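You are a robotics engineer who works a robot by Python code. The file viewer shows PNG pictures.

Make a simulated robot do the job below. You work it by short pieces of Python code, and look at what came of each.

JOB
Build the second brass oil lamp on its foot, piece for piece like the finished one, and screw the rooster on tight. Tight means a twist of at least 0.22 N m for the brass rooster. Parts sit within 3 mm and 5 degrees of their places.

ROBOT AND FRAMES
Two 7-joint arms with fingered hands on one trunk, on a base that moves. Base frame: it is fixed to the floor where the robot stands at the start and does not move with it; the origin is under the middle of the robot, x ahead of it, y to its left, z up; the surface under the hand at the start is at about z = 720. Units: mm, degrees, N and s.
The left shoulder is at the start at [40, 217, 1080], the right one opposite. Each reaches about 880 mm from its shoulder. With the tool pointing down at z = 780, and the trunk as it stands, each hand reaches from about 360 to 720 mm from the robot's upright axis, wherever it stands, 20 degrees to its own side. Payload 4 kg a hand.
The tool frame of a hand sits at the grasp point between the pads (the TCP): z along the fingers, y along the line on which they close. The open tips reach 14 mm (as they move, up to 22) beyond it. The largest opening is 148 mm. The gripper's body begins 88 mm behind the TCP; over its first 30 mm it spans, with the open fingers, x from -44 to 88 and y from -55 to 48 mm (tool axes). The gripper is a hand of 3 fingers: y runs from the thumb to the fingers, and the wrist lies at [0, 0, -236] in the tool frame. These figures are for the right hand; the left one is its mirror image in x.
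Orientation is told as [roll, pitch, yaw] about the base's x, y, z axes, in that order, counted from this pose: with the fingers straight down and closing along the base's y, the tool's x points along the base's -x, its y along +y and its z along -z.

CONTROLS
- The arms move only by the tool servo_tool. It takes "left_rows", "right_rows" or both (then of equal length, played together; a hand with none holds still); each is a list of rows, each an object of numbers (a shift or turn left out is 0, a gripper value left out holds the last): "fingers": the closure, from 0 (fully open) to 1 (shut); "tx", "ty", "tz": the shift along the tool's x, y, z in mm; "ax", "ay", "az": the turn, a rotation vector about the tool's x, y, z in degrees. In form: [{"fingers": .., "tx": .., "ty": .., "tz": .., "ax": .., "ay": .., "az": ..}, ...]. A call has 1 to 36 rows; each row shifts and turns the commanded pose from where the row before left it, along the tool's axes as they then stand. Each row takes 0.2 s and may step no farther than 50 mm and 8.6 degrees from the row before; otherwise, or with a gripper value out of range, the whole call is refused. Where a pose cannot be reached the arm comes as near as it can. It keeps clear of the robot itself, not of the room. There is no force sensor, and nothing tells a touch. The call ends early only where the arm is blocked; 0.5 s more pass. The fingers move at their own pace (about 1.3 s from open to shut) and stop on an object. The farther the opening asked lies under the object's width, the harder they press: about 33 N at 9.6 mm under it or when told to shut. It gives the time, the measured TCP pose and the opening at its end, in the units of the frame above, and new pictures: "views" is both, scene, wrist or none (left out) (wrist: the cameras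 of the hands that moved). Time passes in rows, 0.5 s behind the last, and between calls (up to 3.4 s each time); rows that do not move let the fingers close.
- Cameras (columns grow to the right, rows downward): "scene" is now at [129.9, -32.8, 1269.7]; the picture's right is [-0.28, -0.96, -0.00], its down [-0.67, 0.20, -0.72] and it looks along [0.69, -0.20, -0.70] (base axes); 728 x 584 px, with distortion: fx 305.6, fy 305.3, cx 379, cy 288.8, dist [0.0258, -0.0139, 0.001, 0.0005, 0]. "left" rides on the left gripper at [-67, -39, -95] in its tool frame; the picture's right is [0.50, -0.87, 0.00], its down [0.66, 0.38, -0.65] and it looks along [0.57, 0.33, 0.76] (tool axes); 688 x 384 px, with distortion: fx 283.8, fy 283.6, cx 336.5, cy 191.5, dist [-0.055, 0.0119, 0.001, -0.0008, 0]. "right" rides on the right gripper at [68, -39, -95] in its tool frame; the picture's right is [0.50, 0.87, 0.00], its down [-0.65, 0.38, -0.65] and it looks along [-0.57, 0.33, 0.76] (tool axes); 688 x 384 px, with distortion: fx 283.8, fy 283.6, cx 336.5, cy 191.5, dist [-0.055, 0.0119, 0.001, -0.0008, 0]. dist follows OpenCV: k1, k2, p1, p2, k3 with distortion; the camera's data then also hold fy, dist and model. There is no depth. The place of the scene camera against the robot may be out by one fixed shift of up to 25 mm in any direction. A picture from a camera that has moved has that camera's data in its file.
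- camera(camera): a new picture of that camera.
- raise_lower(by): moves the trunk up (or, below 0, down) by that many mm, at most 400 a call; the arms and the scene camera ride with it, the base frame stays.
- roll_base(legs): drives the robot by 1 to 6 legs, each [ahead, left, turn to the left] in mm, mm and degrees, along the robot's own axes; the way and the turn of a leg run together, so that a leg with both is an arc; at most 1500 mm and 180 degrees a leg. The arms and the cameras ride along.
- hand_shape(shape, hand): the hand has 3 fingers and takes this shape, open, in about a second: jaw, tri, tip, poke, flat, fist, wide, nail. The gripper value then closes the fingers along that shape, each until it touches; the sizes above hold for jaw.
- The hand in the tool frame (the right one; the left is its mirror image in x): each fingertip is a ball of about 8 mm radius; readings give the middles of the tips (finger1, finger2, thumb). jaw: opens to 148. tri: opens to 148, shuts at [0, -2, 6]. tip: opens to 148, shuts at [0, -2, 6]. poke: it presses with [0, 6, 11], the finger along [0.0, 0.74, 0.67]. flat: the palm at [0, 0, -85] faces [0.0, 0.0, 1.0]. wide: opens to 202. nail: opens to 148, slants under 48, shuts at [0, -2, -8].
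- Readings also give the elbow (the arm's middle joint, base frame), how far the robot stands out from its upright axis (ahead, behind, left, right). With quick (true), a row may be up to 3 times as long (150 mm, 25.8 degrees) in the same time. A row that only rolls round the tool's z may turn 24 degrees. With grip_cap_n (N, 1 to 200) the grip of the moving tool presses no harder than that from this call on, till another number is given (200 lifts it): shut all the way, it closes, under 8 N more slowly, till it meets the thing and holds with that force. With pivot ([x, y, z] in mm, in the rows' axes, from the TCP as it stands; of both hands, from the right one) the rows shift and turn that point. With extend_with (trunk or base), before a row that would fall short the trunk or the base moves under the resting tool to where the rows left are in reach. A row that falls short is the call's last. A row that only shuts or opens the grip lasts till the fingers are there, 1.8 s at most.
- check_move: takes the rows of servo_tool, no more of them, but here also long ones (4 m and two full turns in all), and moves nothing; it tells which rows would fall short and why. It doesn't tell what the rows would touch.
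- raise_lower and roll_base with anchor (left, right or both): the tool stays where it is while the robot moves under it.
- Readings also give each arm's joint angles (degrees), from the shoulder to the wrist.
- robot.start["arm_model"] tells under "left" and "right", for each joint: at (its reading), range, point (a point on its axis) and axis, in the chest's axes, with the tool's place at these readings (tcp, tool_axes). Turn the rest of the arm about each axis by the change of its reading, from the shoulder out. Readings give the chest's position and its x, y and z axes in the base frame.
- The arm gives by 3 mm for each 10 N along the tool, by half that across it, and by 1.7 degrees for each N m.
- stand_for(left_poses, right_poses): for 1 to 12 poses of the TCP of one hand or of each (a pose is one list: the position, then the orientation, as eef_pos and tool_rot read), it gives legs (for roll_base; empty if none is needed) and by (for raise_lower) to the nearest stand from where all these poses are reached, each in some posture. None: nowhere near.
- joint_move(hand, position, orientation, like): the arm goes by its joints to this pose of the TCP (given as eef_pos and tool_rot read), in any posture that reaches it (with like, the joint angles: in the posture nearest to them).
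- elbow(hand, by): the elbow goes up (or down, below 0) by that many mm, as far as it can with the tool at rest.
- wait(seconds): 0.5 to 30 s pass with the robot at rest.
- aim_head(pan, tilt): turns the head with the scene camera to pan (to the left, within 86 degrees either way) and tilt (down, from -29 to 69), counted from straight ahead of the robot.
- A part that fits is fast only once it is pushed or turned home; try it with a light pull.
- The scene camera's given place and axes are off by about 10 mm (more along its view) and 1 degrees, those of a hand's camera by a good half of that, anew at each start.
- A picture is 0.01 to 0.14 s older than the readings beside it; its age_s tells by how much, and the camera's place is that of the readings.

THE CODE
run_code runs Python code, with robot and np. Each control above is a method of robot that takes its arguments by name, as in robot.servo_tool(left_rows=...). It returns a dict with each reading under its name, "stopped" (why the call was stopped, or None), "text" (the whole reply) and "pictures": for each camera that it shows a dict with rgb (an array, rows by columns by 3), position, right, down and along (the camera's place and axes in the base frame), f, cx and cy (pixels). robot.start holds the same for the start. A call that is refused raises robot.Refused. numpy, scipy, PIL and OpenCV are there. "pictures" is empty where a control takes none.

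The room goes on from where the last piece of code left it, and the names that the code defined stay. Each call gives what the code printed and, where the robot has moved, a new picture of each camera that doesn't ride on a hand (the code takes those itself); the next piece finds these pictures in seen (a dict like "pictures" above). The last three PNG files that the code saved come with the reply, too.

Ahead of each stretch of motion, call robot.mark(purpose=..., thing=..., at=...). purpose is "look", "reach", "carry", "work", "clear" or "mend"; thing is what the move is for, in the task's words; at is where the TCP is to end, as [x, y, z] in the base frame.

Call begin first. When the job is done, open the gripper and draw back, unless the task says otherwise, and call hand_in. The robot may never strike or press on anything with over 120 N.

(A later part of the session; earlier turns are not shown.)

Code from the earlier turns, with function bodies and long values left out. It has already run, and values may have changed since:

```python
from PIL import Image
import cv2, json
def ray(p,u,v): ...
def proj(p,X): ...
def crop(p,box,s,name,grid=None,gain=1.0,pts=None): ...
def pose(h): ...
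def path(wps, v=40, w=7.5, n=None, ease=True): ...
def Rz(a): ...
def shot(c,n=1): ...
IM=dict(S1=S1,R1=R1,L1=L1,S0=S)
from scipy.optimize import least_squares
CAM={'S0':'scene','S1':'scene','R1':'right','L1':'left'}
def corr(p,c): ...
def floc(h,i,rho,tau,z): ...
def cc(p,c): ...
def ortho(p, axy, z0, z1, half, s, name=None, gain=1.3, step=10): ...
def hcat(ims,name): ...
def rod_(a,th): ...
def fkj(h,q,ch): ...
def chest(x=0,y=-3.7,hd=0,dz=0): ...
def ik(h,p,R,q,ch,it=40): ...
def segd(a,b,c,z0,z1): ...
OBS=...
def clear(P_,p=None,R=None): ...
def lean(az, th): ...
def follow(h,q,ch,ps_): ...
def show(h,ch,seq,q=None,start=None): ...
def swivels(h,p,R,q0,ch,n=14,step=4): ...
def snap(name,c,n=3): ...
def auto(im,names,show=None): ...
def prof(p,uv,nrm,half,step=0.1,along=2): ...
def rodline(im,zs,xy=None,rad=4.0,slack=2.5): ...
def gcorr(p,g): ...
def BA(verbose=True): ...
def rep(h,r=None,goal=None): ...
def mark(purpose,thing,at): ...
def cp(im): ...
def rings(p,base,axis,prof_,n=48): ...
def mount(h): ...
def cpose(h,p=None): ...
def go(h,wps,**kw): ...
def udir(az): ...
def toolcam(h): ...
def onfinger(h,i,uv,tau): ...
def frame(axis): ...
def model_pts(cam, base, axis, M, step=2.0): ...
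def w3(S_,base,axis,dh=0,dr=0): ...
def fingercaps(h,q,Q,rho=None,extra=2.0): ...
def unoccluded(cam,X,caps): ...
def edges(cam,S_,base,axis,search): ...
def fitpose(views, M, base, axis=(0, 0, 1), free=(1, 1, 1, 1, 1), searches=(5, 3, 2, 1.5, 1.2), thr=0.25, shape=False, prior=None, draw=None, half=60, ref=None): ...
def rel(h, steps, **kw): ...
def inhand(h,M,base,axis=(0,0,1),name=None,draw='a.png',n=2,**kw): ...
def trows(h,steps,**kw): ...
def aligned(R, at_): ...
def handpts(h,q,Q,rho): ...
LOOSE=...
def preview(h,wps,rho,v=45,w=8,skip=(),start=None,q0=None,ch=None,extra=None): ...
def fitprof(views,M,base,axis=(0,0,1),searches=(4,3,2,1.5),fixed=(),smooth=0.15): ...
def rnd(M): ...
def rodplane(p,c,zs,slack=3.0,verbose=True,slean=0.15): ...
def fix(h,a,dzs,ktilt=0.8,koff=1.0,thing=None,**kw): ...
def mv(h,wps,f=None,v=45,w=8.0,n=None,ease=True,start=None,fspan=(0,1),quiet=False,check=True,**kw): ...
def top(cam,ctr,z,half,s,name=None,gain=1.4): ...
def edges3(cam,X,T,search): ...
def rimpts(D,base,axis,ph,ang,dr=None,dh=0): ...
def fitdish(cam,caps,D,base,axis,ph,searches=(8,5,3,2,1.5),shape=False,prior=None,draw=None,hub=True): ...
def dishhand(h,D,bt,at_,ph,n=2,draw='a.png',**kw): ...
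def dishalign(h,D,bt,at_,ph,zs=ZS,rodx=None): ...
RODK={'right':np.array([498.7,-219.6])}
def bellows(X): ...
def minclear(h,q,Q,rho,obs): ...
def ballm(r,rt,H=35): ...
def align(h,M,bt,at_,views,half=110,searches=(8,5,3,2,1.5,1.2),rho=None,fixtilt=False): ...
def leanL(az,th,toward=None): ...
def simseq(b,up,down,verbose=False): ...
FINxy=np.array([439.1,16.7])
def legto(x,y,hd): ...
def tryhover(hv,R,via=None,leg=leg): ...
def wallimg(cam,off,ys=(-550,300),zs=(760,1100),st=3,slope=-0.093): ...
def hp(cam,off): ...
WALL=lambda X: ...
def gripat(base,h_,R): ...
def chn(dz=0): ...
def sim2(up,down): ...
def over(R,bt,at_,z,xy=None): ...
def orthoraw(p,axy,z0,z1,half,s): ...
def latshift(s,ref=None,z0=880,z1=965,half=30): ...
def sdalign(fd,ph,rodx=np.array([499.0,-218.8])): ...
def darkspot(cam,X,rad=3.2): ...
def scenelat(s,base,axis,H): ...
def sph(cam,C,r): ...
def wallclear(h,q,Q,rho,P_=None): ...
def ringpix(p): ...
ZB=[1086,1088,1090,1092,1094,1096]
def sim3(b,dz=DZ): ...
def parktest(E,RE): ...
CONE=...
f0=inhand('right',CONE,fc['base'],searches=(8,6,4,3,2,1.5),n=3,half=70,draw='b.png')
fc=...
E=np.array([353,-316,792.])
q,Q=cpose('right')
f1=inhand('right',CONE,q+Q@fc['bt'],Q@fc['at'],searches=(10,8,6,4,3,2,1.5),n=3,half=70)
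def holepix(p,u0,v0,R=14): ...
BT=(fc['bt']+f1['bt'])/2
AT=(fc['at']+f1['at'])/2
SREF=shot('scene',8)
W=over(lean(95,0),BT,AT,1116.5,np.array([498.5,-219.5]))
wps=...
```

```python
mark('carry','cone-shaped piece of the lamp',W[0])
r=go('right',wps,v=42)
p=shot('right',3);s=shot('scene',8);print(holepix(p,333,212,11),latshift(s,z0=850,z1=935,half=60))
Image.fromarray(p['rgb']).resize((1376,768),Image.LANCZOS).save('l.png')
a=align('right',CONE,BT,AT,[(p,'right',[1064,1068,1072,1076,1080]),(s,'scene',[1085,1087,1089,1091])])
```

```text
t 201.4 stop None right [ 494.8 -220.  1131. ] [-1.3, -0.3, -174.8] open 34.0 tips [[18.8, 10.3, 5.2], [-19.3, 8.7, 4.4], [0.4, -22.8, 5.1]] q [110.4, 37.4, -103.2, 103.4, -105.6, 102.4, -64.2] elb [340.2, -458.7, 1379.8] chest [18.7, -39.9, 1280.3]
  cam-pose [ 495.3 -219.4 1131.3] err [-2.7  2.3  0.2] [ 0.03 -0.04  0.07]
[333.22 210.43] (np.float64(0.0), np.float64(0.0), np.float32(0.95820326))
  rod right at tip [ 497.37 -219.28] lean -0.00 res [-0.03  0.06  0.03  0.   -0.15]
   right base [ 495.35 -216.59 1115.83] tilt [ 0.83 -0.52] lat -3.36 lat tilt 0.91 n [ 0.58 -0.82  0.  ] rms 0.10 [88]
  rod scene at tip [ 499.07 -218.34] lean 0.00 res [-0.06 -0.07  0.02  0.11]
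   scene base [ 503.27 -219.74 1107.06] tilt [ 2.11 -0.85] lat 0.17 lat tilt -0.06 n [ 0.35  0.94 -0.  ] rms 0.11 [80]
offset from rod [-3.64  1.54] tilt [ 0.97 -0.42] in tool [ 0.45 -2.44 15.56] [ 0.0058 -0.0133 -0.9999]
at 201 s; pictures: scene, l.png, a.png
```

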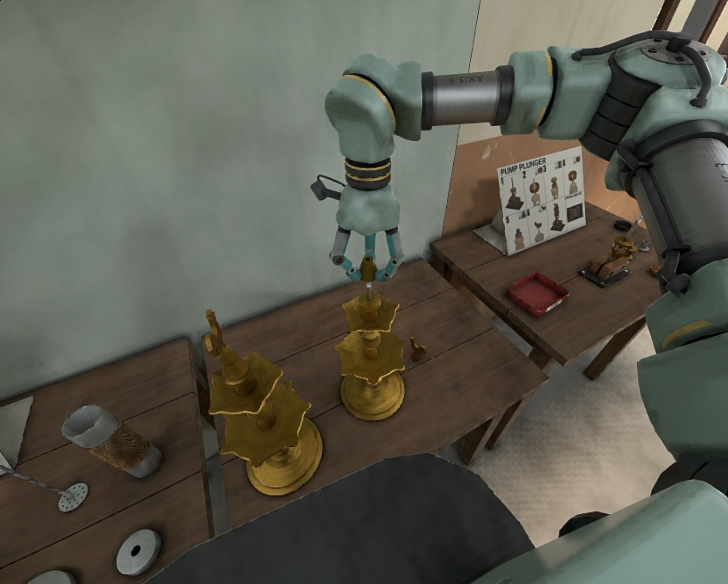

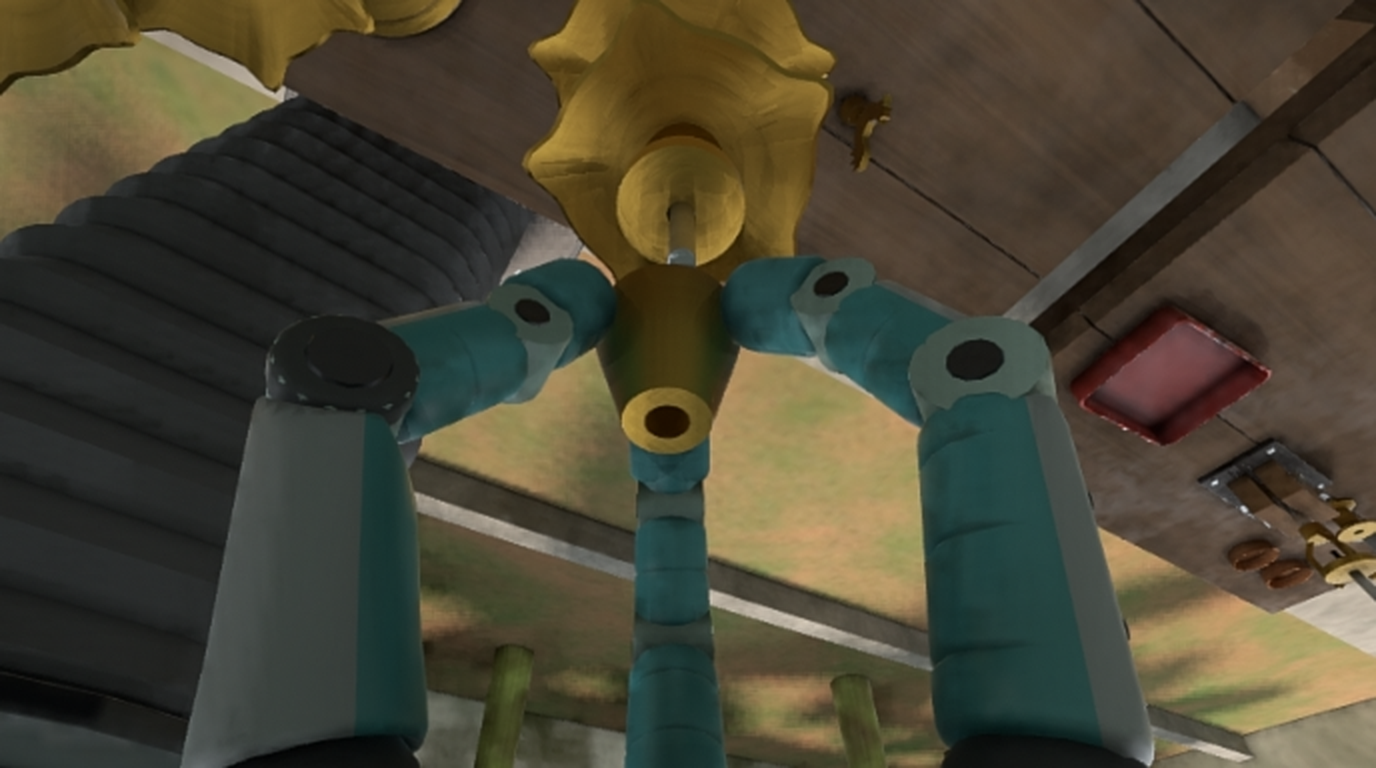

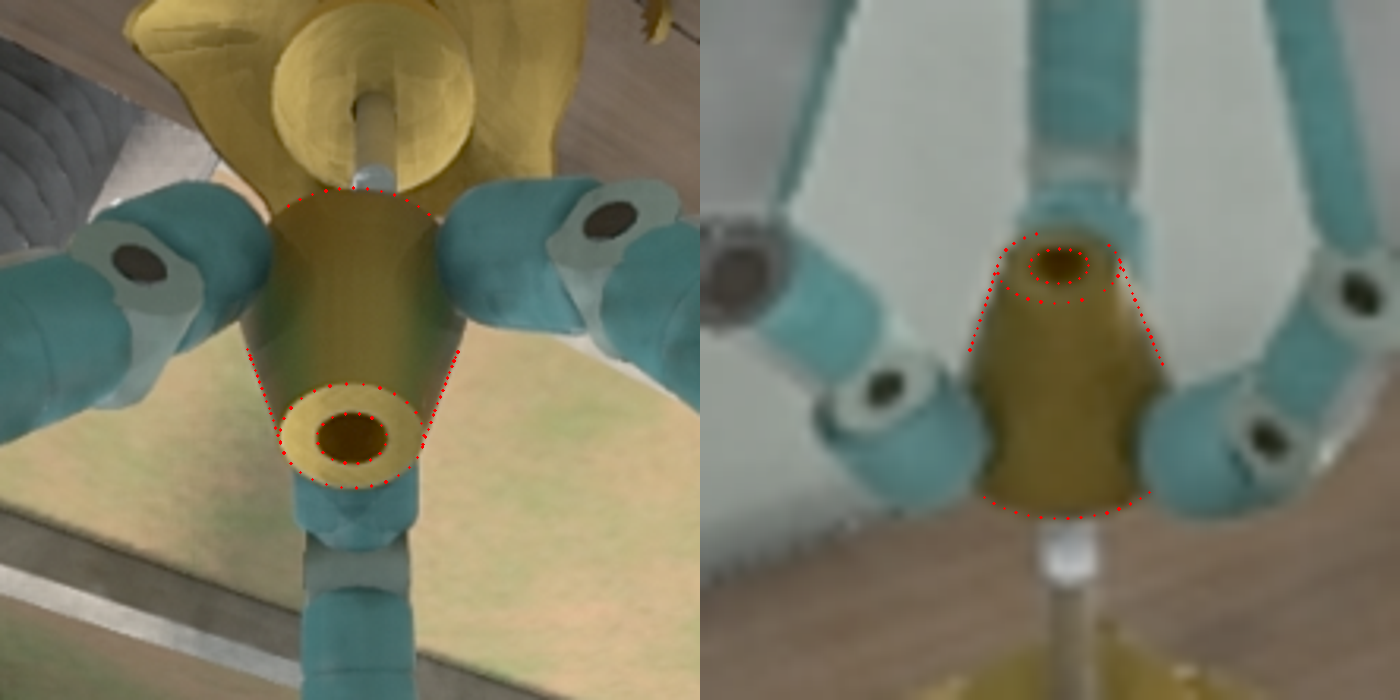

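```python
r=fix('right',a,[-3.5,-3.5],ktilt=0.6,thing='cone-shaped piece of the lamp')
p=shot('right',3);s=shot('scene',8);print(holepix(p,333,211,11),latshift(s,z0=850,z1=935,half=60))
a=align('right',CONE,a['bt'],a['at'],[(p,'right',[1062,1065,1068,1071,1074]),(s,'scene',[1085,1086,1087,1088])])
```

```text
t 202.1 stop None right [ 500.5 -221.9 1123.9] [-0.8, -0.4, -175.0] open 34.0 tips [[18.8, 10.3, 5.2], [-19.3, 8.7, 4.4], [0.4, -22.8, 5.1]] q [109.9, 37.1, -103.8, 102.8, -106.3, 102.0, -64.4] elb [336.6, -456.2, 1374.6] chest [19.4, -40.0, 1280.7]
[333.21 210.41] (np.float64(0.0), np.float64(0.0), np.float32(0.9557288))
  rod right at tip [ 497.09 -218.78] lean -0.00 res [-0.09 -0.    0.03 -0.    0.06]
   right base [ 498.44 -219.22 1109.78] tilt [0.74 0.17] lat 1.11 lat tilt 0.27 n [ 0.55 -0.84  0.  ] rms 0.10 [88]
  rod scene at tip [ 499.08 -218.32] lean 0.00 res [-0.09  0.    0.    0.  ]
   scene base [ 506.33 -221.08 1102.41] tilt [ 1.33 -1.2 ] lat -0.04 lat tilt -0.66 n [ 0.35  0.94 -0.  ] rms 0.11 [82]
offset from rod [ 1.25 -0.51] tilt [-0.38 -0.56] in tool [ 0.35 -2.39 15.59] [ 0.0083 -0.0144 -0.9999]
at 202 s; pictures: scene, a.png
```

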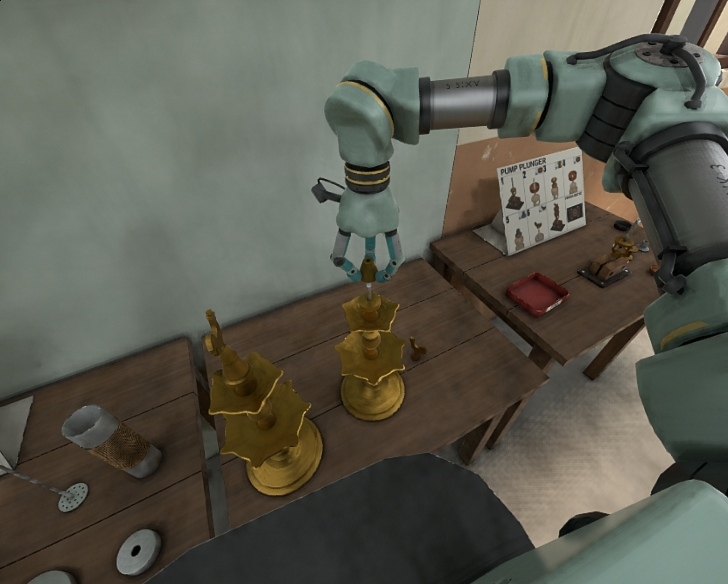

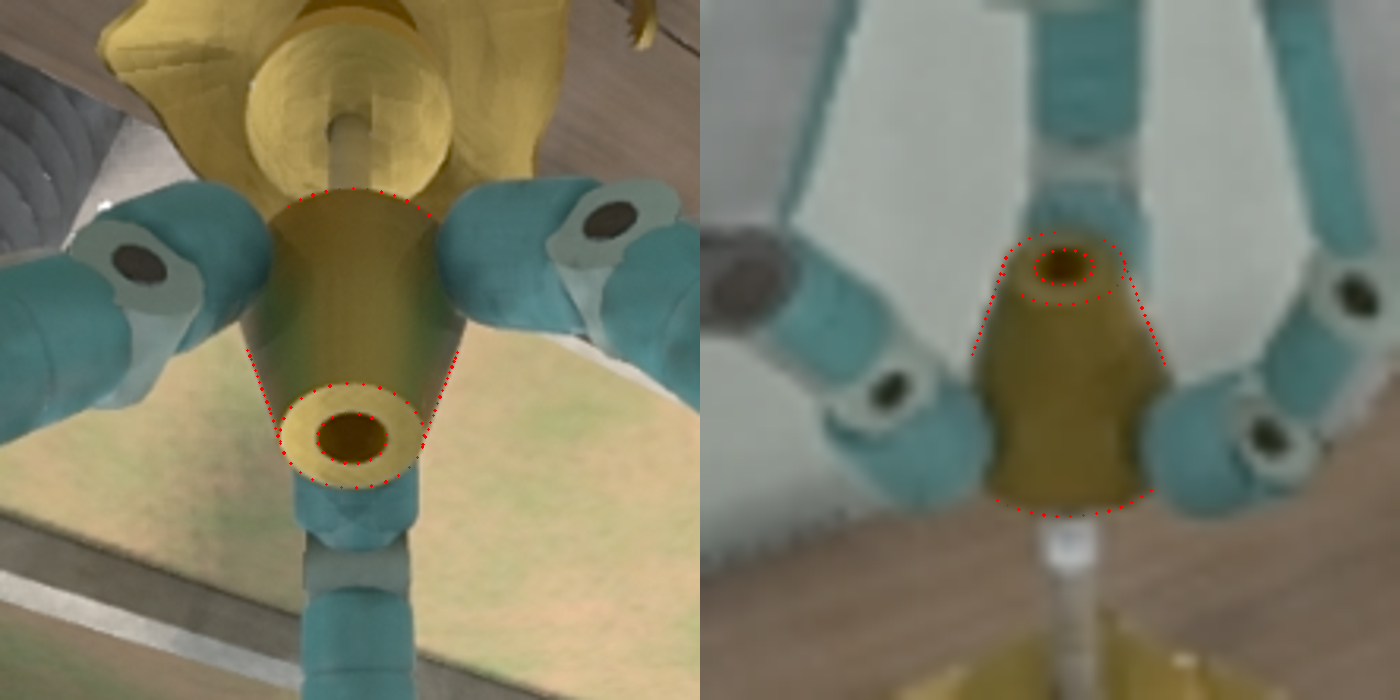

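```python
r=fix('right',a,[-2,-3,-3,-3,-4],ktilt=0.0,koff=0.9,thing='cone-shaped piece of the lamp')
p=shot('right',3);s=shot('scene',6);print(holepix(p,333,211,11),latshift(s,z0=850,z1=935,half=60))
a=align('right',CONE,a['bt'],a['at'],[(p,'right',[1058,1059,1060]),(s,'scene',[1060,1063,1066,1069])])
```

```text
t 203.6 stop None right [ 498.9 -221.5 1109. ] [-0.8, -0.3, -174.9] open 33.5 tips [[18.8, 10.3, 5.2], [-18.8, 9.1, 5.0], [0.4, -22.8, 5.1]] q [108.3, 37.4, -104.0, 103.8, -107.3, 100.5, -62.9] elb [338.8, -457.4, 1368.8] chest [19.5, -39.8, 1280.7]
[332.83 210.59] (np.float64(0.0), np.float64(0.0), np.float32(0.9565057))
  rod right at tip [ 497.7  -219.68] lean -0.00 res [ 0.06 -0.   -0.  ]
   right base [ 499.49 -218.07 1092.74] tilt [ 0.27 -0.06] lat -0.34 lat tilt 0.20 n [ 0.56 -0.83  0.  ] rms 0.10 [87]
  rod scene at tip [ 496.78 -224.3 ] lean 0.00 res [-0.06 -0.05  2.41  2.59]
   scene base [ 500.58 -217.35 1088.68] tilt [ 9.74 -8.3 ] lat 7.85 lat tilt -4.15 n [ 0.37  0.93 -0.  ] rms 0.13 [43]
offset from rod [7.51 5.48] tilt [-3.95 -2.91] in tool [ 0.35 -2.52 15.78] [-8.000e-04 -1.080e-02 -9.999e-01]
at 204 s; pictures: scene, a.png
```

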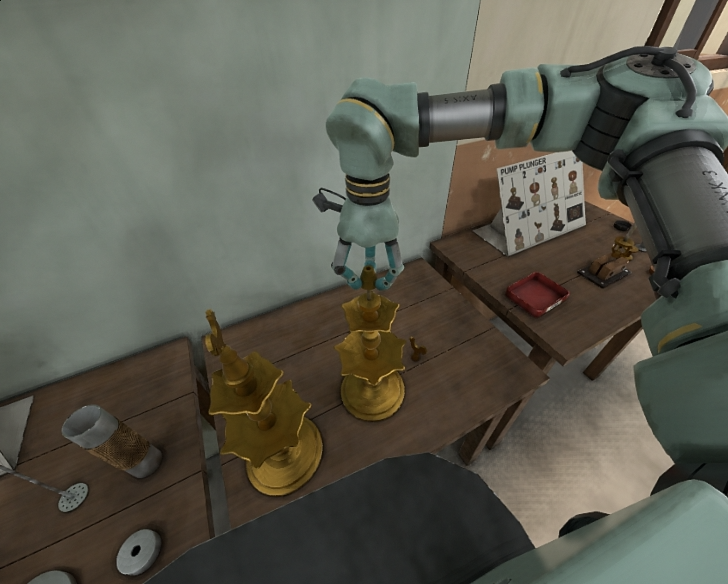

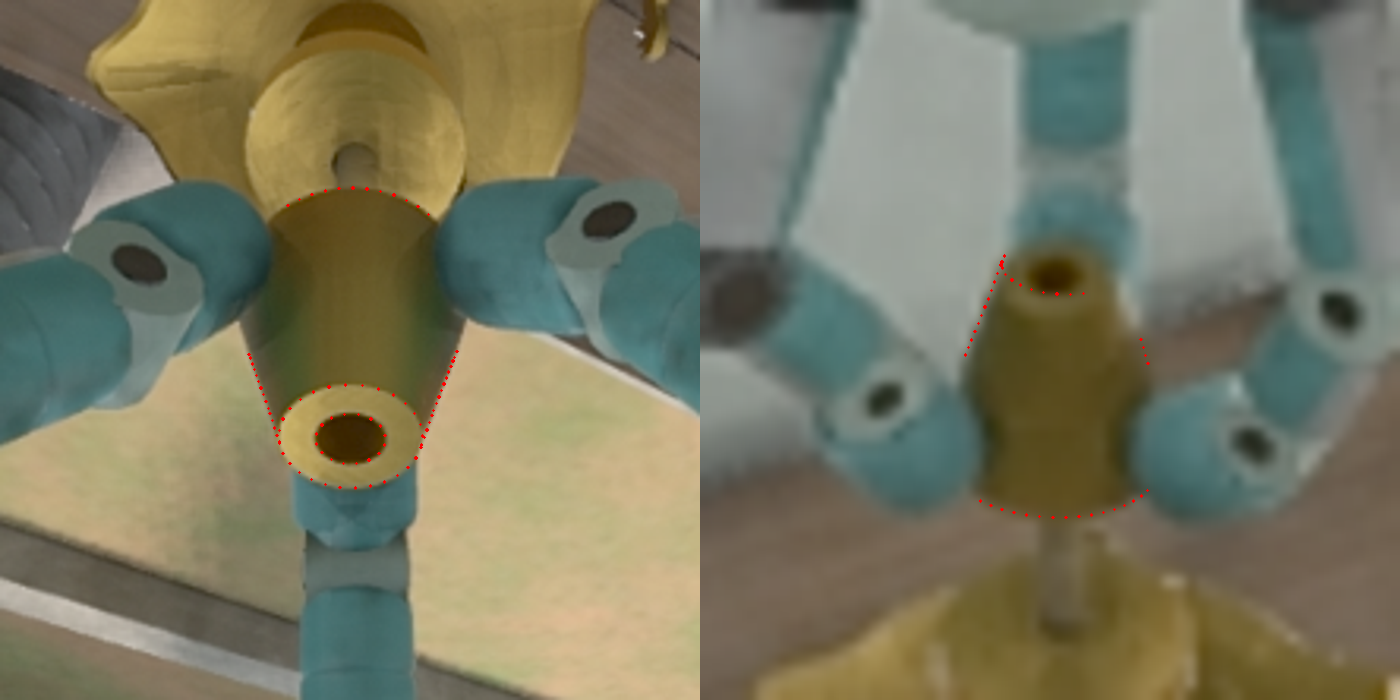

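```python
q,Q=pose('right');D=-39.0
k=np.array([7,12,11,6,3.]);k/=k.sum()
mark('carry','cone-shaped piece of the lamp',q+[0,0,D])
r=rel('right',[(np.array([0,0,D*x]),None) for i,x in enumerate(k)])
q,Q=cpose('right');f1=inhand('right',CONE,q+Q@a['bt'],Q@a['at'],searches=(8,6,4,3,2,1.5),n=3,half=90,draw='b.png')
if abs(f1['bt'][2]-15.5)<2.5:
    mark('clear','cone-shaped piece of the lamp',q)
    r=trows('right',[((0,0,0),x) for x in(0.76,0.70,0.64)])
    q,Q=cpose('right');f2=inhand('right',CONE,q+Q@f1['bt'],Q@f1['at'],searches=(8,6,4,3,2,1.5),n=4,half=90)
    IM['R_coneon']=f2['p'];CAM['R_coneon']='right';Image.fromarray(f2['p']['rgb']).resize((1376,768),Image.LANCZOS).save('l.png')
```

```text
t 204.9 stop None right [ 499.9 -222.5 1071.9] [-0.8, -0.4, -174.9] open 33.6 tips [[18.4, 8.9, 3.9], [-18.8, 9.1, 5.0], [0.3, -23.9, 5.2]] q [104.0, 37.4, -104.9, 104.3, -109.8, 96.8, -60.5] elb [349.6, -456.9, 1344.2] chest [19.3, -39.9, 1280.7]
  cam-pose [ 499.6 -222.6 1070.4] moved [  0.1  -1.9 -38.1]
base [ 499.58 -219.96 1054.36] tilt [-0.28  0.26] in tool [ 0.29 -2.49 16.05] [-0.0093 -0.0164 -0.9998] sd [0.11 0.09 0.14 0.16 0.15] rms 0.19 [88]
t 206.4 stop None right [ 499.9 -222.2 1071.8] [-0.8, -0.4, -174.9] open 51.5 tips [[29.0, 17.6, 6.5], [-29.8, 16.8, 5.6], [0.0, -33.7, 6.3]] q [103.9, 37.4, -104.9, 104.3, -109.8, 96.8, -60.5] elb [350.5, -457.3, 1344.1] chest [19.2, -40.0, 1280.7]
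base [ 499.55 -219.78 1054.27] tilt [-0.16  0.34] in tool [ 0.23 -2.34 16.02] [-0.0068 -0.0178 -0.9998] sd [0.08 0.07 0.14 0.14 0.12] rms 0.20 [113]
at 206 s; pictures: scene, b.png, a.png, l.png
```

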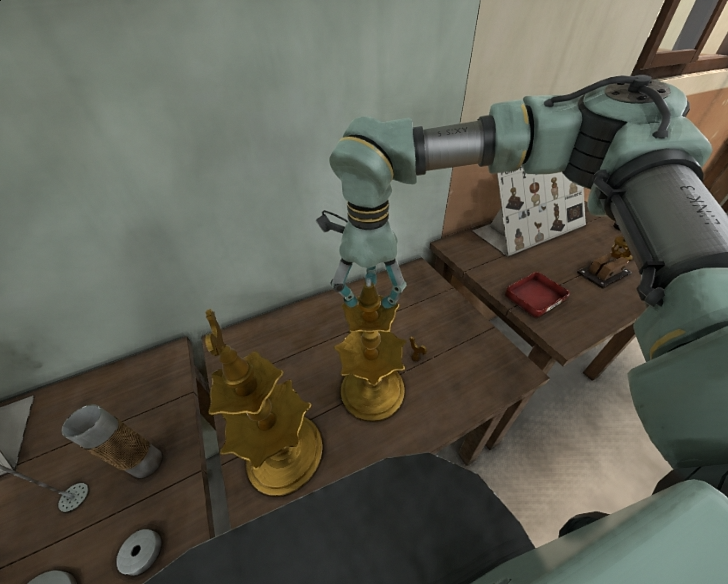

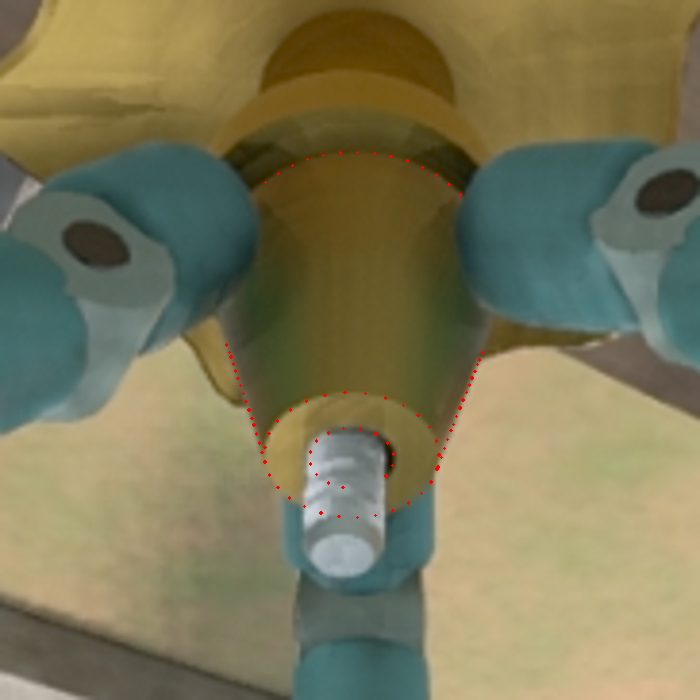

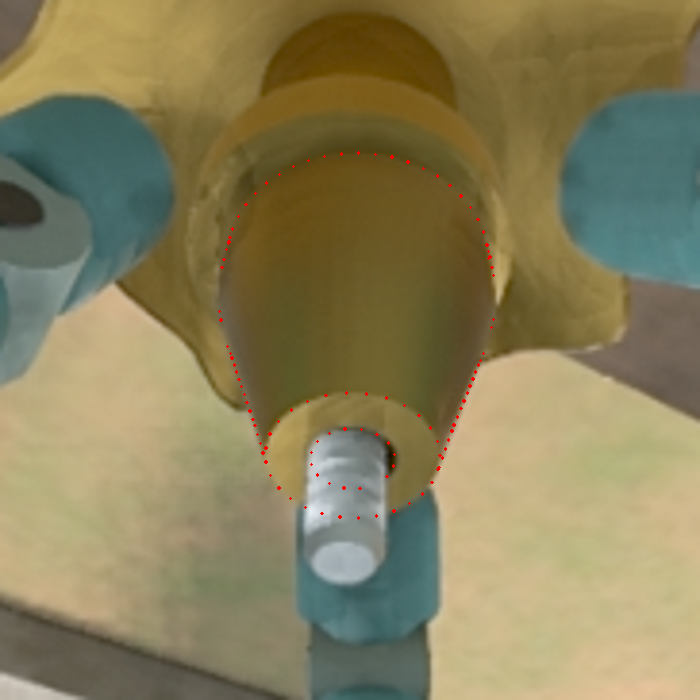

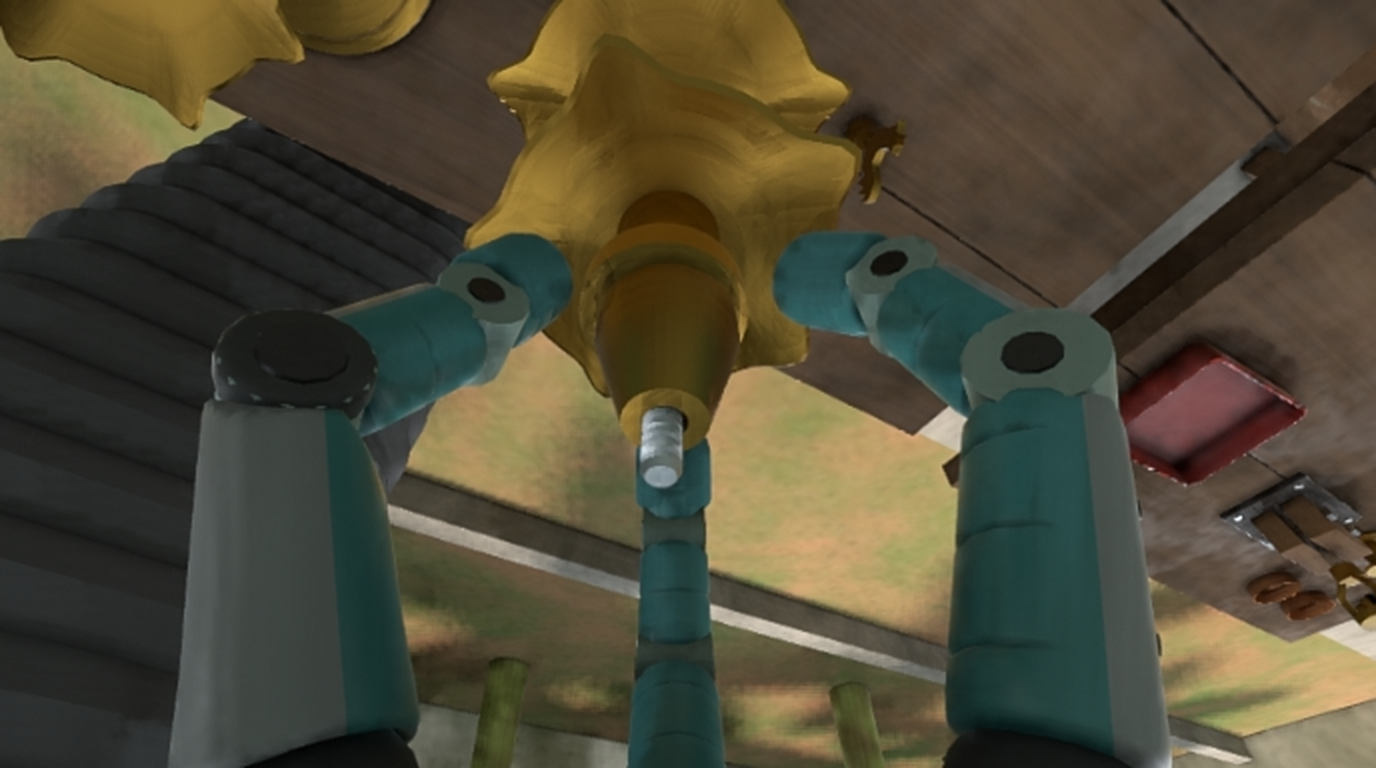

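```python
c=cc(IM['R_coneon'],'right');T=f2['base']+f2['axis']*34.5;print('cone top',T)
for u,v in[(329.6,238.3)]:
    o_,d_=ray(c,u,v);t=((T-o_)[:2]@d_[:2])/(d_[:2]@d_[:2]);print('tip',o_+t*d_)
a1=crop(c,(305,185,360,250),10,None,5,1.2);a2=ortho(c,T[:2],1078,1108,14,20,None,1.2,2);hcat([a1,a2],'d.png')
vs=[('R1','right'),('R2','right'),('R6','right'),('S_h1','scene'),('S_B0','scene'),('L_thread2','left'),('R_coneon','right'),('S0','scene')]
ims=[]
for n,k in vs:
    cam=cc(IM[n],k);X=np.array([543,-371,755.]);uv=proj(cam,X)[0];hf=int(55*cam['f']/np.linalg.norm(cam['position']-X))+3;print(n,uv.round(),hf)
    ims.append(crop(cam,(int(uv[0])-hf,int(uv[1])-hf,int(uv[0])+hf,int(uv[1])+hf),380/(2*hf),None,10,1.6,proj(cam,[[543,-371,720],[543,-371,748]])).resize((380,380)))
o=Image.new('RGB',(1520,760))
for i,im in enumerate(ims): o.paste(im,((i%4)*380,(i//4)*380))
o.save('c.png')
```

```text
cone top [ 499.45840225 -219.57934108 1088.76953479]
tip [ 499.0495955  -218.95551343 1103.00486085]
R1 [214. 156.] 39
R2 [269. 133.] 43
R6 [211. -73.] 42
S_h1 [460. 324.] 27
S_B0 [483. 276.] 23
L_thread2 [474.  77.] 40
R_coneon [439.  73.] 36
S0 [464. 295.] 25
at 206 s; pictures: d.png, c.png
```

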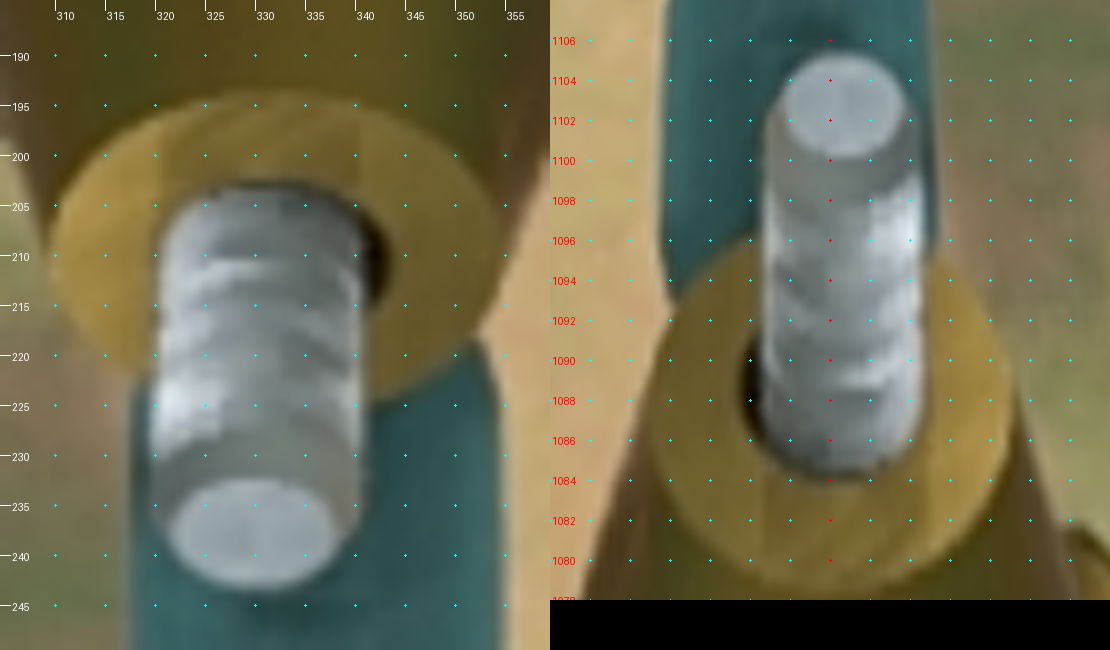

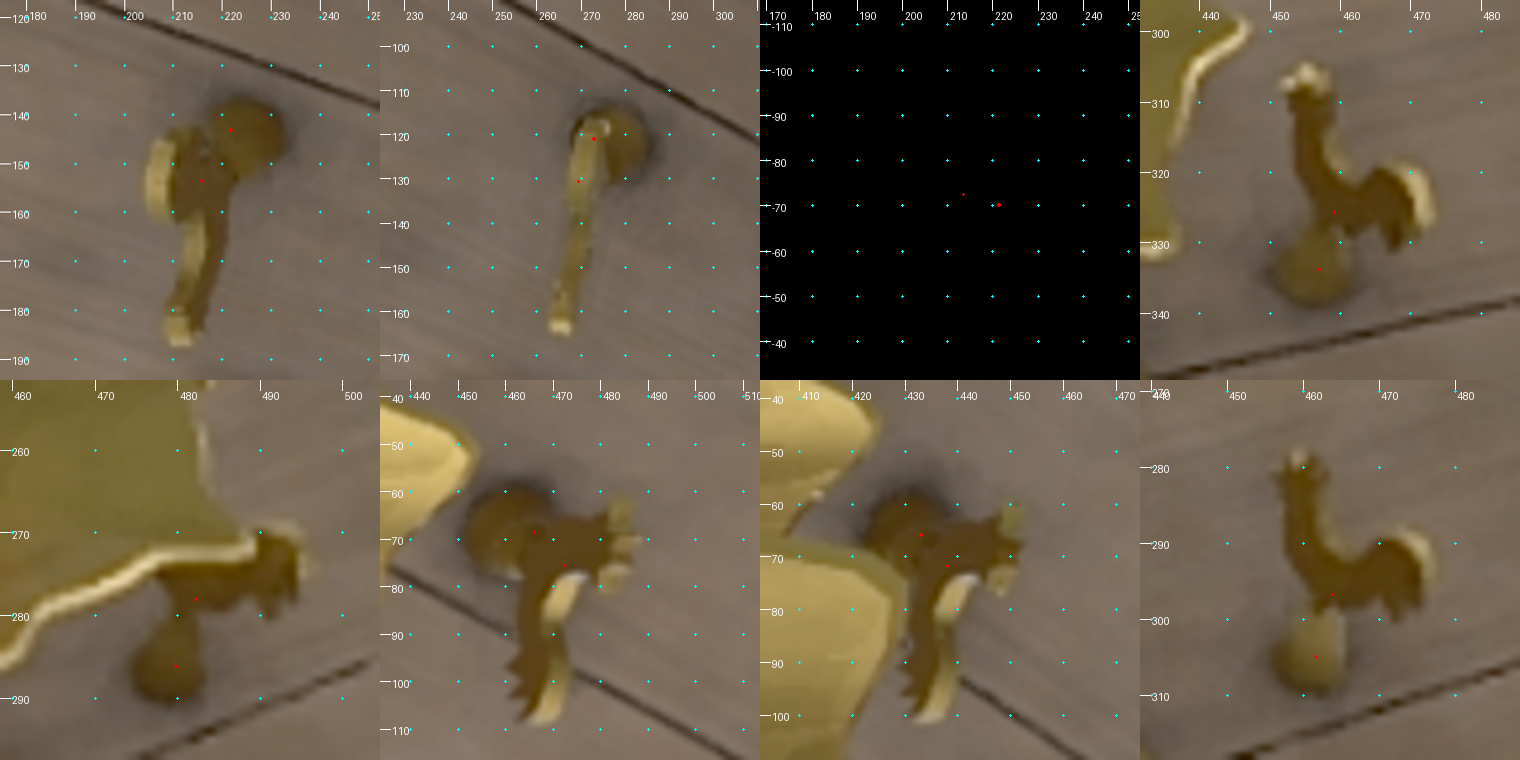

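```python
OBS['rod']+=[(RODK['left'],17,1054,1075),(RODK['left'],12,1075,1089)]
RO=np.array([541,-366.5,720.]);RK=lean(43,0);LOOSE['rooster']=(RO[:2],33,720,801)
q,Q=cpose('right');pre=np.array([541,-366.5,824.])
wps=[(q+[0,0,32],Q),(q+[3,-14,58],Rz(-4)@Q),(np.array([525,-320,1115.]),lean(78,0)),(np.array([543,-378,990.]),lean(58,0)),(pre,RK)]
j=preview('right',wps,[34,42],v=42)
print([(p_.round().tolist(),minclear('right',p_,R_,35,{'rod':OBS['rod']})['rod']) for p_,R_ in path([(q,Q)]+wps,8)[:14]])
```

```text
0 [ 500. -222. 1090.] hand {'rod': 6} low 1074 arm {} q [ 106   37 -105  103 -108   99  -62] e0
1 [ 502. -232. 1126.] hand {'rod': 15} low 1110 arm {} q [ 110   38 -104  102 -106  103  -64] e0
2 [ 511. -269. 1126.] hand {'rod': 15} low 1110 arm {} q [ 111   42 -106  100 -107  103  -63] e0
3 [ 521. -306. 1119.] hand {'rod': 44} low 1103 arm {} q [ 111   45 -107   97 -108  104  -64] e0
4 [ 530. -338. 1101.] hand {} low 1085 arm {} q [ 109   47 -108   94 -110  102  -62] e0
5 [ 537. -358. 1068.] hand {} low 1052 arm {} q [ 105   49 -109   92 -111   99  -58] e0
6 [ 541. -371. 1032.] hand {} low 1016 arm {} q [ 100   49 -108   90 -112   95  -54] e0
7 [ 543. -378.  993.] hand {} low 978 arm {} q [  95   49 -108   88 -113   91  -48] e0
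8 [ 543. -378.  954.] hand {} low 939 arm {} q [  91   49 -107   87 -114   87  -43] e0
9 [ 543. -377.  915.] hand {'rod': 44} low 900 arm {} q [  86   48 -107   85 -115   82  -38] e0
10 [ 542. -374.  876.] hand {'rod': 43} low 861 arm {'rod': 54} q [  81   46 -106   81 -116   78  -33] e0
11 [ 541. -369.  837.] hand {'rod': 37, 'rooster': 22} low 822 arm {'rod': 41} q [  76   44 -105   78 -116   75  -29] e0
12 [ 541. -366.  824.] hand {'rod': 25, 'rooster': 10} low 808 arm {'rod': 39} q [  74   43 -105   76 -117   73  -27] e0
[([500.0, -222.0, 1074.0], 4), ([500.0, -222.0, 1082.0], 4), ([500.0, -222.0, 1090.0], 7), ([500.0, -222.0, 1098.0], 9), ([500.0, -223.0, 1106.0], 12), ([500.0, -225.0, 1114.0], 15), ([501.0, -228.0, 1121.0], 15), ([502.0, -233.0, 1127.0], 15), ([504.0, -241.0, 1128.0], 13), ([506.0, -249.0, 1128.0], 11), ([508.0, -256.0, 1127.0], 11), ([510.0, -264.0, 1126.0], 13), ([512.0, -272.0, 1125.0], 17), ([514.0, -279.0, 1124.0], 23)]
at 206 s; pictures: none, as the robot has not moved
```

```python
mark('reach','brass rooster',[541,-366.5,734])
r=go('right',wps,f=0.54,fspan=(0.2,0.8),v=42)
p=shot('right',4);IM['R_k1']=p;CAM['R_k1']='right';c=cc(p,'right')
Image.fromarray(p['rgb']).resize((1376,768),Image.LANCZOS).save('l.png')
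crop(c,(270,70,410,210),7,'a.png',10,1.5,proj(c,[RO,RO+[0,0,28],RO+[0,0,55]]))
```

```text
t 209.6 stop None right [ 541.5 -364.2  824.5] [-0.2, 0.0, 133.3] open 66.7 tips [[36.0, 21.2, 6.8], [-36.1, 20.9, 5.4], [0.3, -41.9, 6.1]] q [73.7, 42.8, -104.2, 76.7, -117.5, 73.6, -27.3] elb [321.5, -484.1, 1189.6] chest [19.1, -40.3, 1280.7]
  cam-pose [ 542.2 -363.8  823.4] err [ 1.2  2.7 -0.6] [ 0.14 -0.26  0.26]
at 210 s; pictures: scene, l.png, a.png
```

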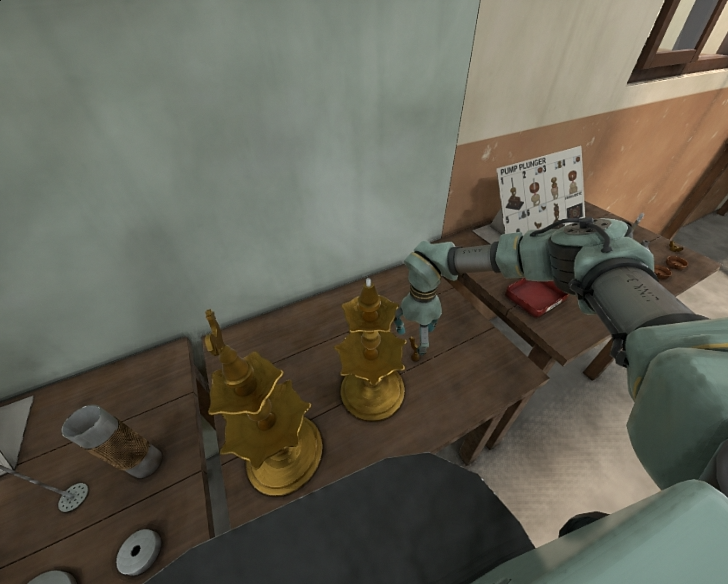

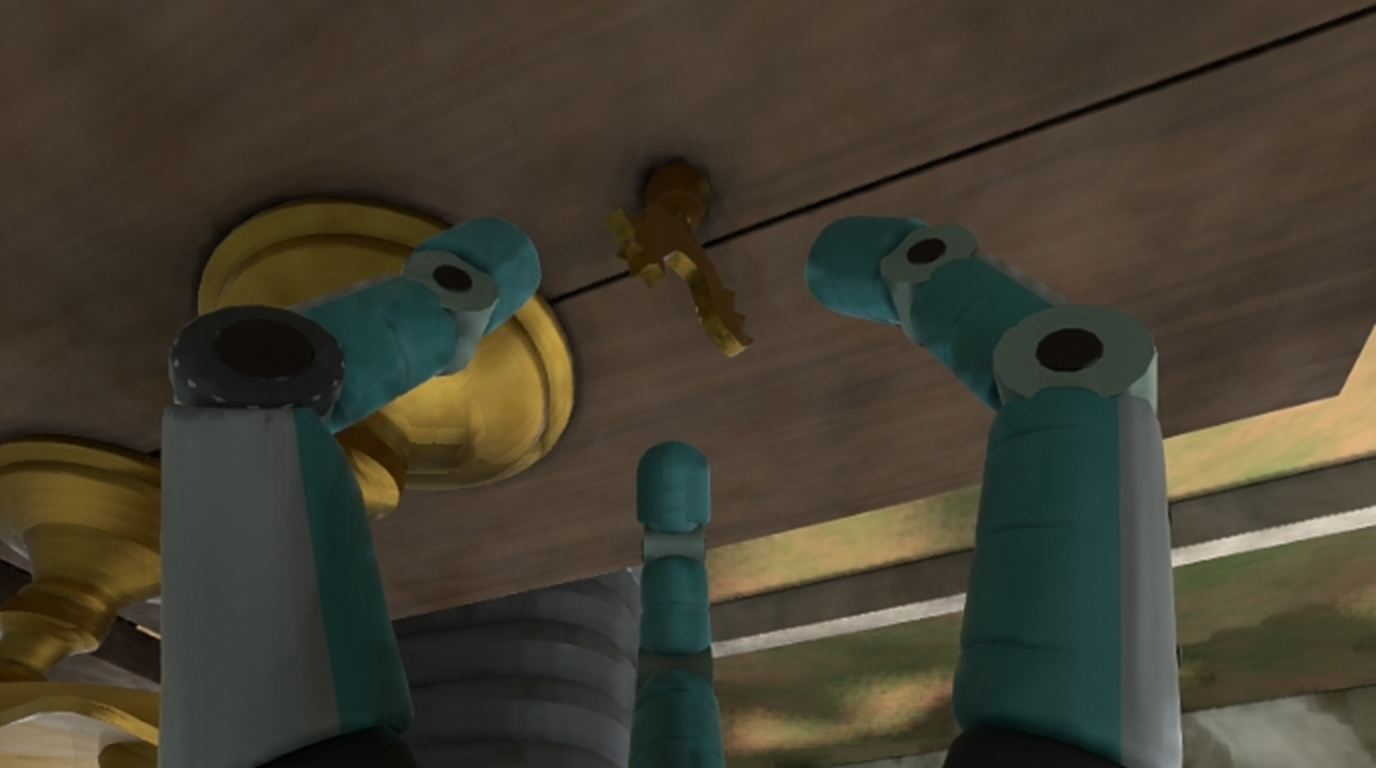

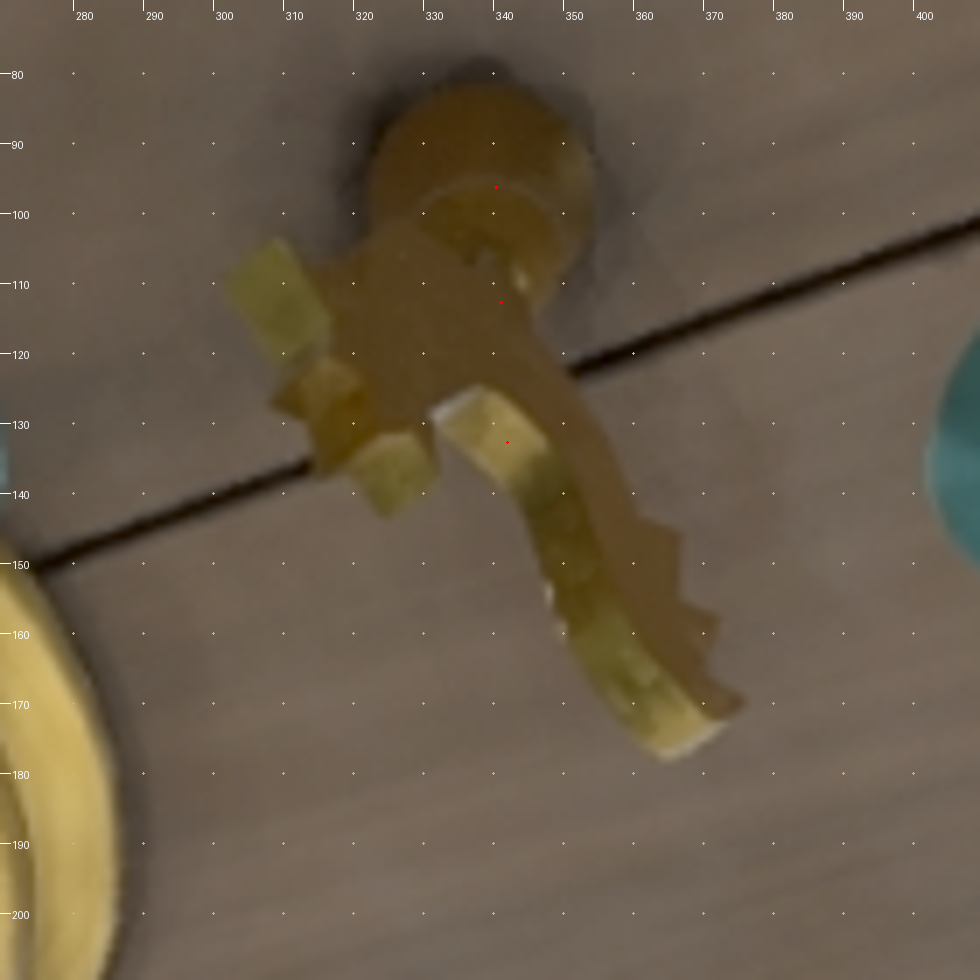

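```python
px=np.array([(275,480),(268,445),(225,425),(190,405),(172,360),(158,300),(152,250),(135,235),(127,210),(88,188),(125,160),(142,138),(130,90),(165,105),(178,55),(195,85),(218,70),(216,130),(228,190),(255,255),(290,262),(340,255),(375,225),(392,170),(402,100),(440,55),(500,40),(545,70),(595,140),(525,125),(575,240),(510,215),(533,335),(460,285),(440,350),(400,410),(338,445),(328,480)],float)
cL=cc(IM['Lside'],'left');d=FINxy-cL['position'][:2];d/=np.linalg.norm(d);e=np.array([d[1],-d[0]])
X=np.c_[FINxy+np.outer((px[:,0]-324)/9,e),1172-px[:,1]/9]
def outline(phi,t=6):
    u=np.array([np.cos(np.radians(phi)),np.sin(np.radians(phi)),0]);n=np.array([-u[1],u[0],0]);O=np.r_[FINxy+e*-0.9,1088.3];o=cL['position'];D=X-o;k=((O+n*t/2-o)@n)/(D@n);Y=o+D*k[:,None]-O
    return np.c_[Y@u,Y[:,2]]
OUT=outline(-9);print(OUT.round(1).tolist())
KB=dict(prof=[(0,10.4),(2,11.2),(5,11.6),(8,10.8),(12,9.2),(20,7.8),(24,5.9),(28,3.5)],circ=[(0,10.4),(2,11.2),(5,11.6)],limb=[(0,28)])
def kframe(axis,ph):
    ax=np.array(axis,float)/np.linalg.norm(axis);u=np.array([np.cos(np.radians(ph)),np.sin(np.radians(ph)),0]);u=u-ax*(u@ax);u/=np.linalg.norm(u);return u,np.cross(ax,u),ax
def kpts(K,base,axis,ph,S_,dv=None,dt=0):
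    u,n,ax=kframe(axis,ph);V=K['out']+(0 if dv is None else dv);i=S_[:,0].astype(int);P2=V[i]*(1-S_[:,1:2])+V[i+1]*S_[:,1:2];T2=V[i+1]-V[i];T2/=np.linalg.norm(T2,axis=1)[:,None]
    return base+np.outer(P2[:,0],u)+np.outer(P2[:,1],ax)+np.outer(S_[:,2]*(K['t']+dt)/2,n),np.outer(T2[:,0],u)+np.outer(T2[:,1],ax)
def kocc(K,base,axis,ph,cam,Xs):
    from matplotlib.path import Path as _P
    return None
def inplate(K,base,axis,ph,Y,m=0.3):
    u,n,ax=kframe(axis,ph);Z=Y-base
    if '_m' not in K:
        g=np.zeros((500,500),np.uint8);cv2.fillPoly(g,[np.round((K['out']+[50,0])*5).astype(np.int32)],1);K['_m']=cv2.erode(g,np.ones((3,3),np.uint8))
    a=np.clip(np.round((Z@u+50)*5).astype(int),0,499);b=np.clip(np.round(Z@ax*5).astype(int),0,499)
    return (K['_m'][b,a]>0)&(np.abs(Z@n)<K['t']/2-m)
def kvis(K,base,axis,ph,cam,Xs):
    d=cam['position']-Xs;d/=np.linalg.norm(d,axis=1)[:,None];t=np.arange(0.5,100,0.7);return ~inplate(K,base,axis,ph,Xs[:,None]+t[None,:,None]*d[:,None]).any(1)
def fitk(views,K,base,axis,ph,free=(1,1,1,1,1,1),searches=(6,4,3,2,1.5),shape=False,prior=None,draw=None,usebase=True,thr=0.2):
    base=np.array(base,float);axis=np.array(axis,float);K={k:v for k,v in K.items() if k!='_m'};free=np.array(free,bool);nf=free.sum();b0=base.copy();a0=axis/np.linalg.norm(axis);p0=ph
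    for se in searches:
        V=K['out'];S0=np.array([(i,t,sd) for i in range(len(V)-1) for n_ in[max(1,int(np.linalg.norm(V[i+1]-V[i])/1.5))] for t in (np.arange(n_)+1)/(n_+1) for sd in(1,-1)]);dat=[]
        for cam,caps in views:
            s_e=max(1.0,se*min(1,max(.45,cam['f']/np.linalg.norm(cam['position']-base)/2)))
            Xs,T=kpts(K,base,axis,ph,S0);ok=unoccluded(cam,Xs,caps)&kvis(K,base,axis,ph,cam,Xs);e_,n_,st=edges3(cam,Xs[ok],T[ok],s_e);k=st>thr
            B=model_pts(cam,base,axis,K['base'],1.5);Xb=w3(B,base,axis);B=B[unoccluded(cam,Xb,caps)&kvis(K,base,axis,ph,cam,Xb)&((B[:,4]<0)|(B[:,4]==0))]
            if len(B): e2,n2,s2=edges(cam,B,base,axis,s_e);k2=(s2>thr*.75)&usebase
            else: e2=n2=np.zeros((0,2));k2=np.zeros(0,bool)
            dat.append((cam,S0[ok][k],e_[k],n_[k],np.minimum(st[k]/0.6,1),B[k2],e2[k2],n2[k2]))
        def un(x):
            d=np.zeros(6);d[free]=x[:nf];e1,e2,ax=frame(axis);return base+d[:3],ax+np.radians(d[3])*e1+np.radians(d[4])*e2,ph+d[5],(x[nf+1:].reshape(-1,2) if shape else None),(x[nf] if shape else 0)
        def res(x):
            b,a_,p_,dv,dt=un(x);r=[]
            for cam,S_,e_,n_,w,B,e2,n2 in dat:
                if len(S_): r.append(w*((proj(cam,kpts(K,b,a_,p_,S_,dv,dt)[0])-e_)*n_).sum(1)/0.4)
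                if len(B): r.append(((proj(cam,w3(B,b,a_))-e2)*n2).sum(1)/0.4)
            if shape: r.append(x[nf:]/0.7)
            if prior is not None: r.append(np.r_[b-b0,np.degrees(a_/np.linalg.norm(a_)-a0)[:2],p_-p0]/prior)
            return np.concatenate(r)
        s=least_squares(res,np.zeros(nf+(1+2*len(V) if shape else 0)),loss='cauchy',f_scale=1.5)
        base,axis,ph,dv,dt=un(s.x);axis=axis/np.linalg.norm(axis)
        if shape: K=dict(out=K['out']+dv,t=K['t']+dt,base=K['base'])
    if draw:
        ims=[]
        for cam,S_,e_,n_,w,B,e2,n2 in dat:
            uv=np.vstack([proj(cam,kpts(K,base,axis,ph,S_)[0])]+([proj(cam,w3(B,base,axis))] if len(B) else []));c_=(uv.min(0)+uv.max(0))/2;hf=int((uv.max(0)-uv.min(0)).max()*0.62+4)
            ims.append(crop(cam,(int(c_[0])-hf,int(c_[1])-hf,int(c_[0])+hf,int(c_[1])+hf),min(800,1500/len(dat))/(2*hf),None,None,1.5,uv))
        hcat(ims,draw)
    return dict(base=base,axis=axis,ph=ph,K=K,rms=float(np.median(np.abs(s.fun))*0.4),n=[(len(d[1]),len(d[5])) for d in dat],sd=np.sqrt(np.diag(np.linalg.pinv(s.jac.T@s.jac)))[:nf])
def pk(f): print('base',f['base'].round(2),'tilt',np.degrees(f['axis'][:2]).round(2),'ph %.1f'%f['ph'],'rms %.2f'%f['rms'],f['n'],'sd',f['sd'].round(2))
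K0=dict(out=OUT,t=6.0,base=KB)
for n,k in[('S_B0','scene'),('S_h1','scene'),('L_ringon','left')][:2]:
    f=fitk([(cc(IM[n],k),[])],K0,[439,16.7,1088.3],[0,0,1],-9,free=(1,1,1,0,0,1),prior=np.array([3,3,2,1,1,10]),draw='b.png' if n=='S_h1' else None);pk(f)
f=fitk([(c,[])],K0,[541,-367.5,720],[0,0,1],13,free=(1,1,0,0,0,1),draw='a.png',searches=(8,6,4,3,2));pk(f)
```

```text
[[3.5, 30.0], [4.4, 34.0], [9.9, 37.4], [14.5, 40.5], [16.8, 46.1], [18.7, 53.3], [19.5, 59.1], [21.8, 61.4], [22.8, 64.4], [28.1, 68.2], [23.1, 70.2], [20.8, 72.1], [22.4, 78.0], [17.8, 75.1], [16.1, 80.3], [13.8, 76.4], [10.8, 77.3], [11.1, 70.6], [9.5, 63.5], [6.1, 55.5], [1.6, 53.7], [-4.6, 53.0], [-9.0, 55.3], [-11.0, 60.8], [-12.3, 68.1], [-16.8, 71.8], [-24.0, 71.5], [-29.2, 67.0], [-35.0, 58.1], [-26.9, 61.7], [-32.7, 48.2], [-25.1, 52.6], [-27.8, 39.2], [-19.2, 46.5], [-16.8, 40.0], [-12.0, 34.5], [-4.4, 32.3], [-3.1, 28.7]]
base [ 455.07   15.   1080.67] tilt [0. 0.] ph -6.5 rms 0.31 [(180, 76)] sd [1.3  0.26 0.59 0.14]
base [ 441.27   16.98 1087.91] tilt [0. 0.] ph -5.9 rms 0.35 [(166, 71)] sd [0.56 0.3  0.28 0.16]
base [ 542.04 -367.08  720.  ] tilt [0. 0.] ph 13.9 rms 0.44 [(135, 22)] sd [0.08 0.06 0.18]
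at 210 s; pictures: b.png, a.png
```

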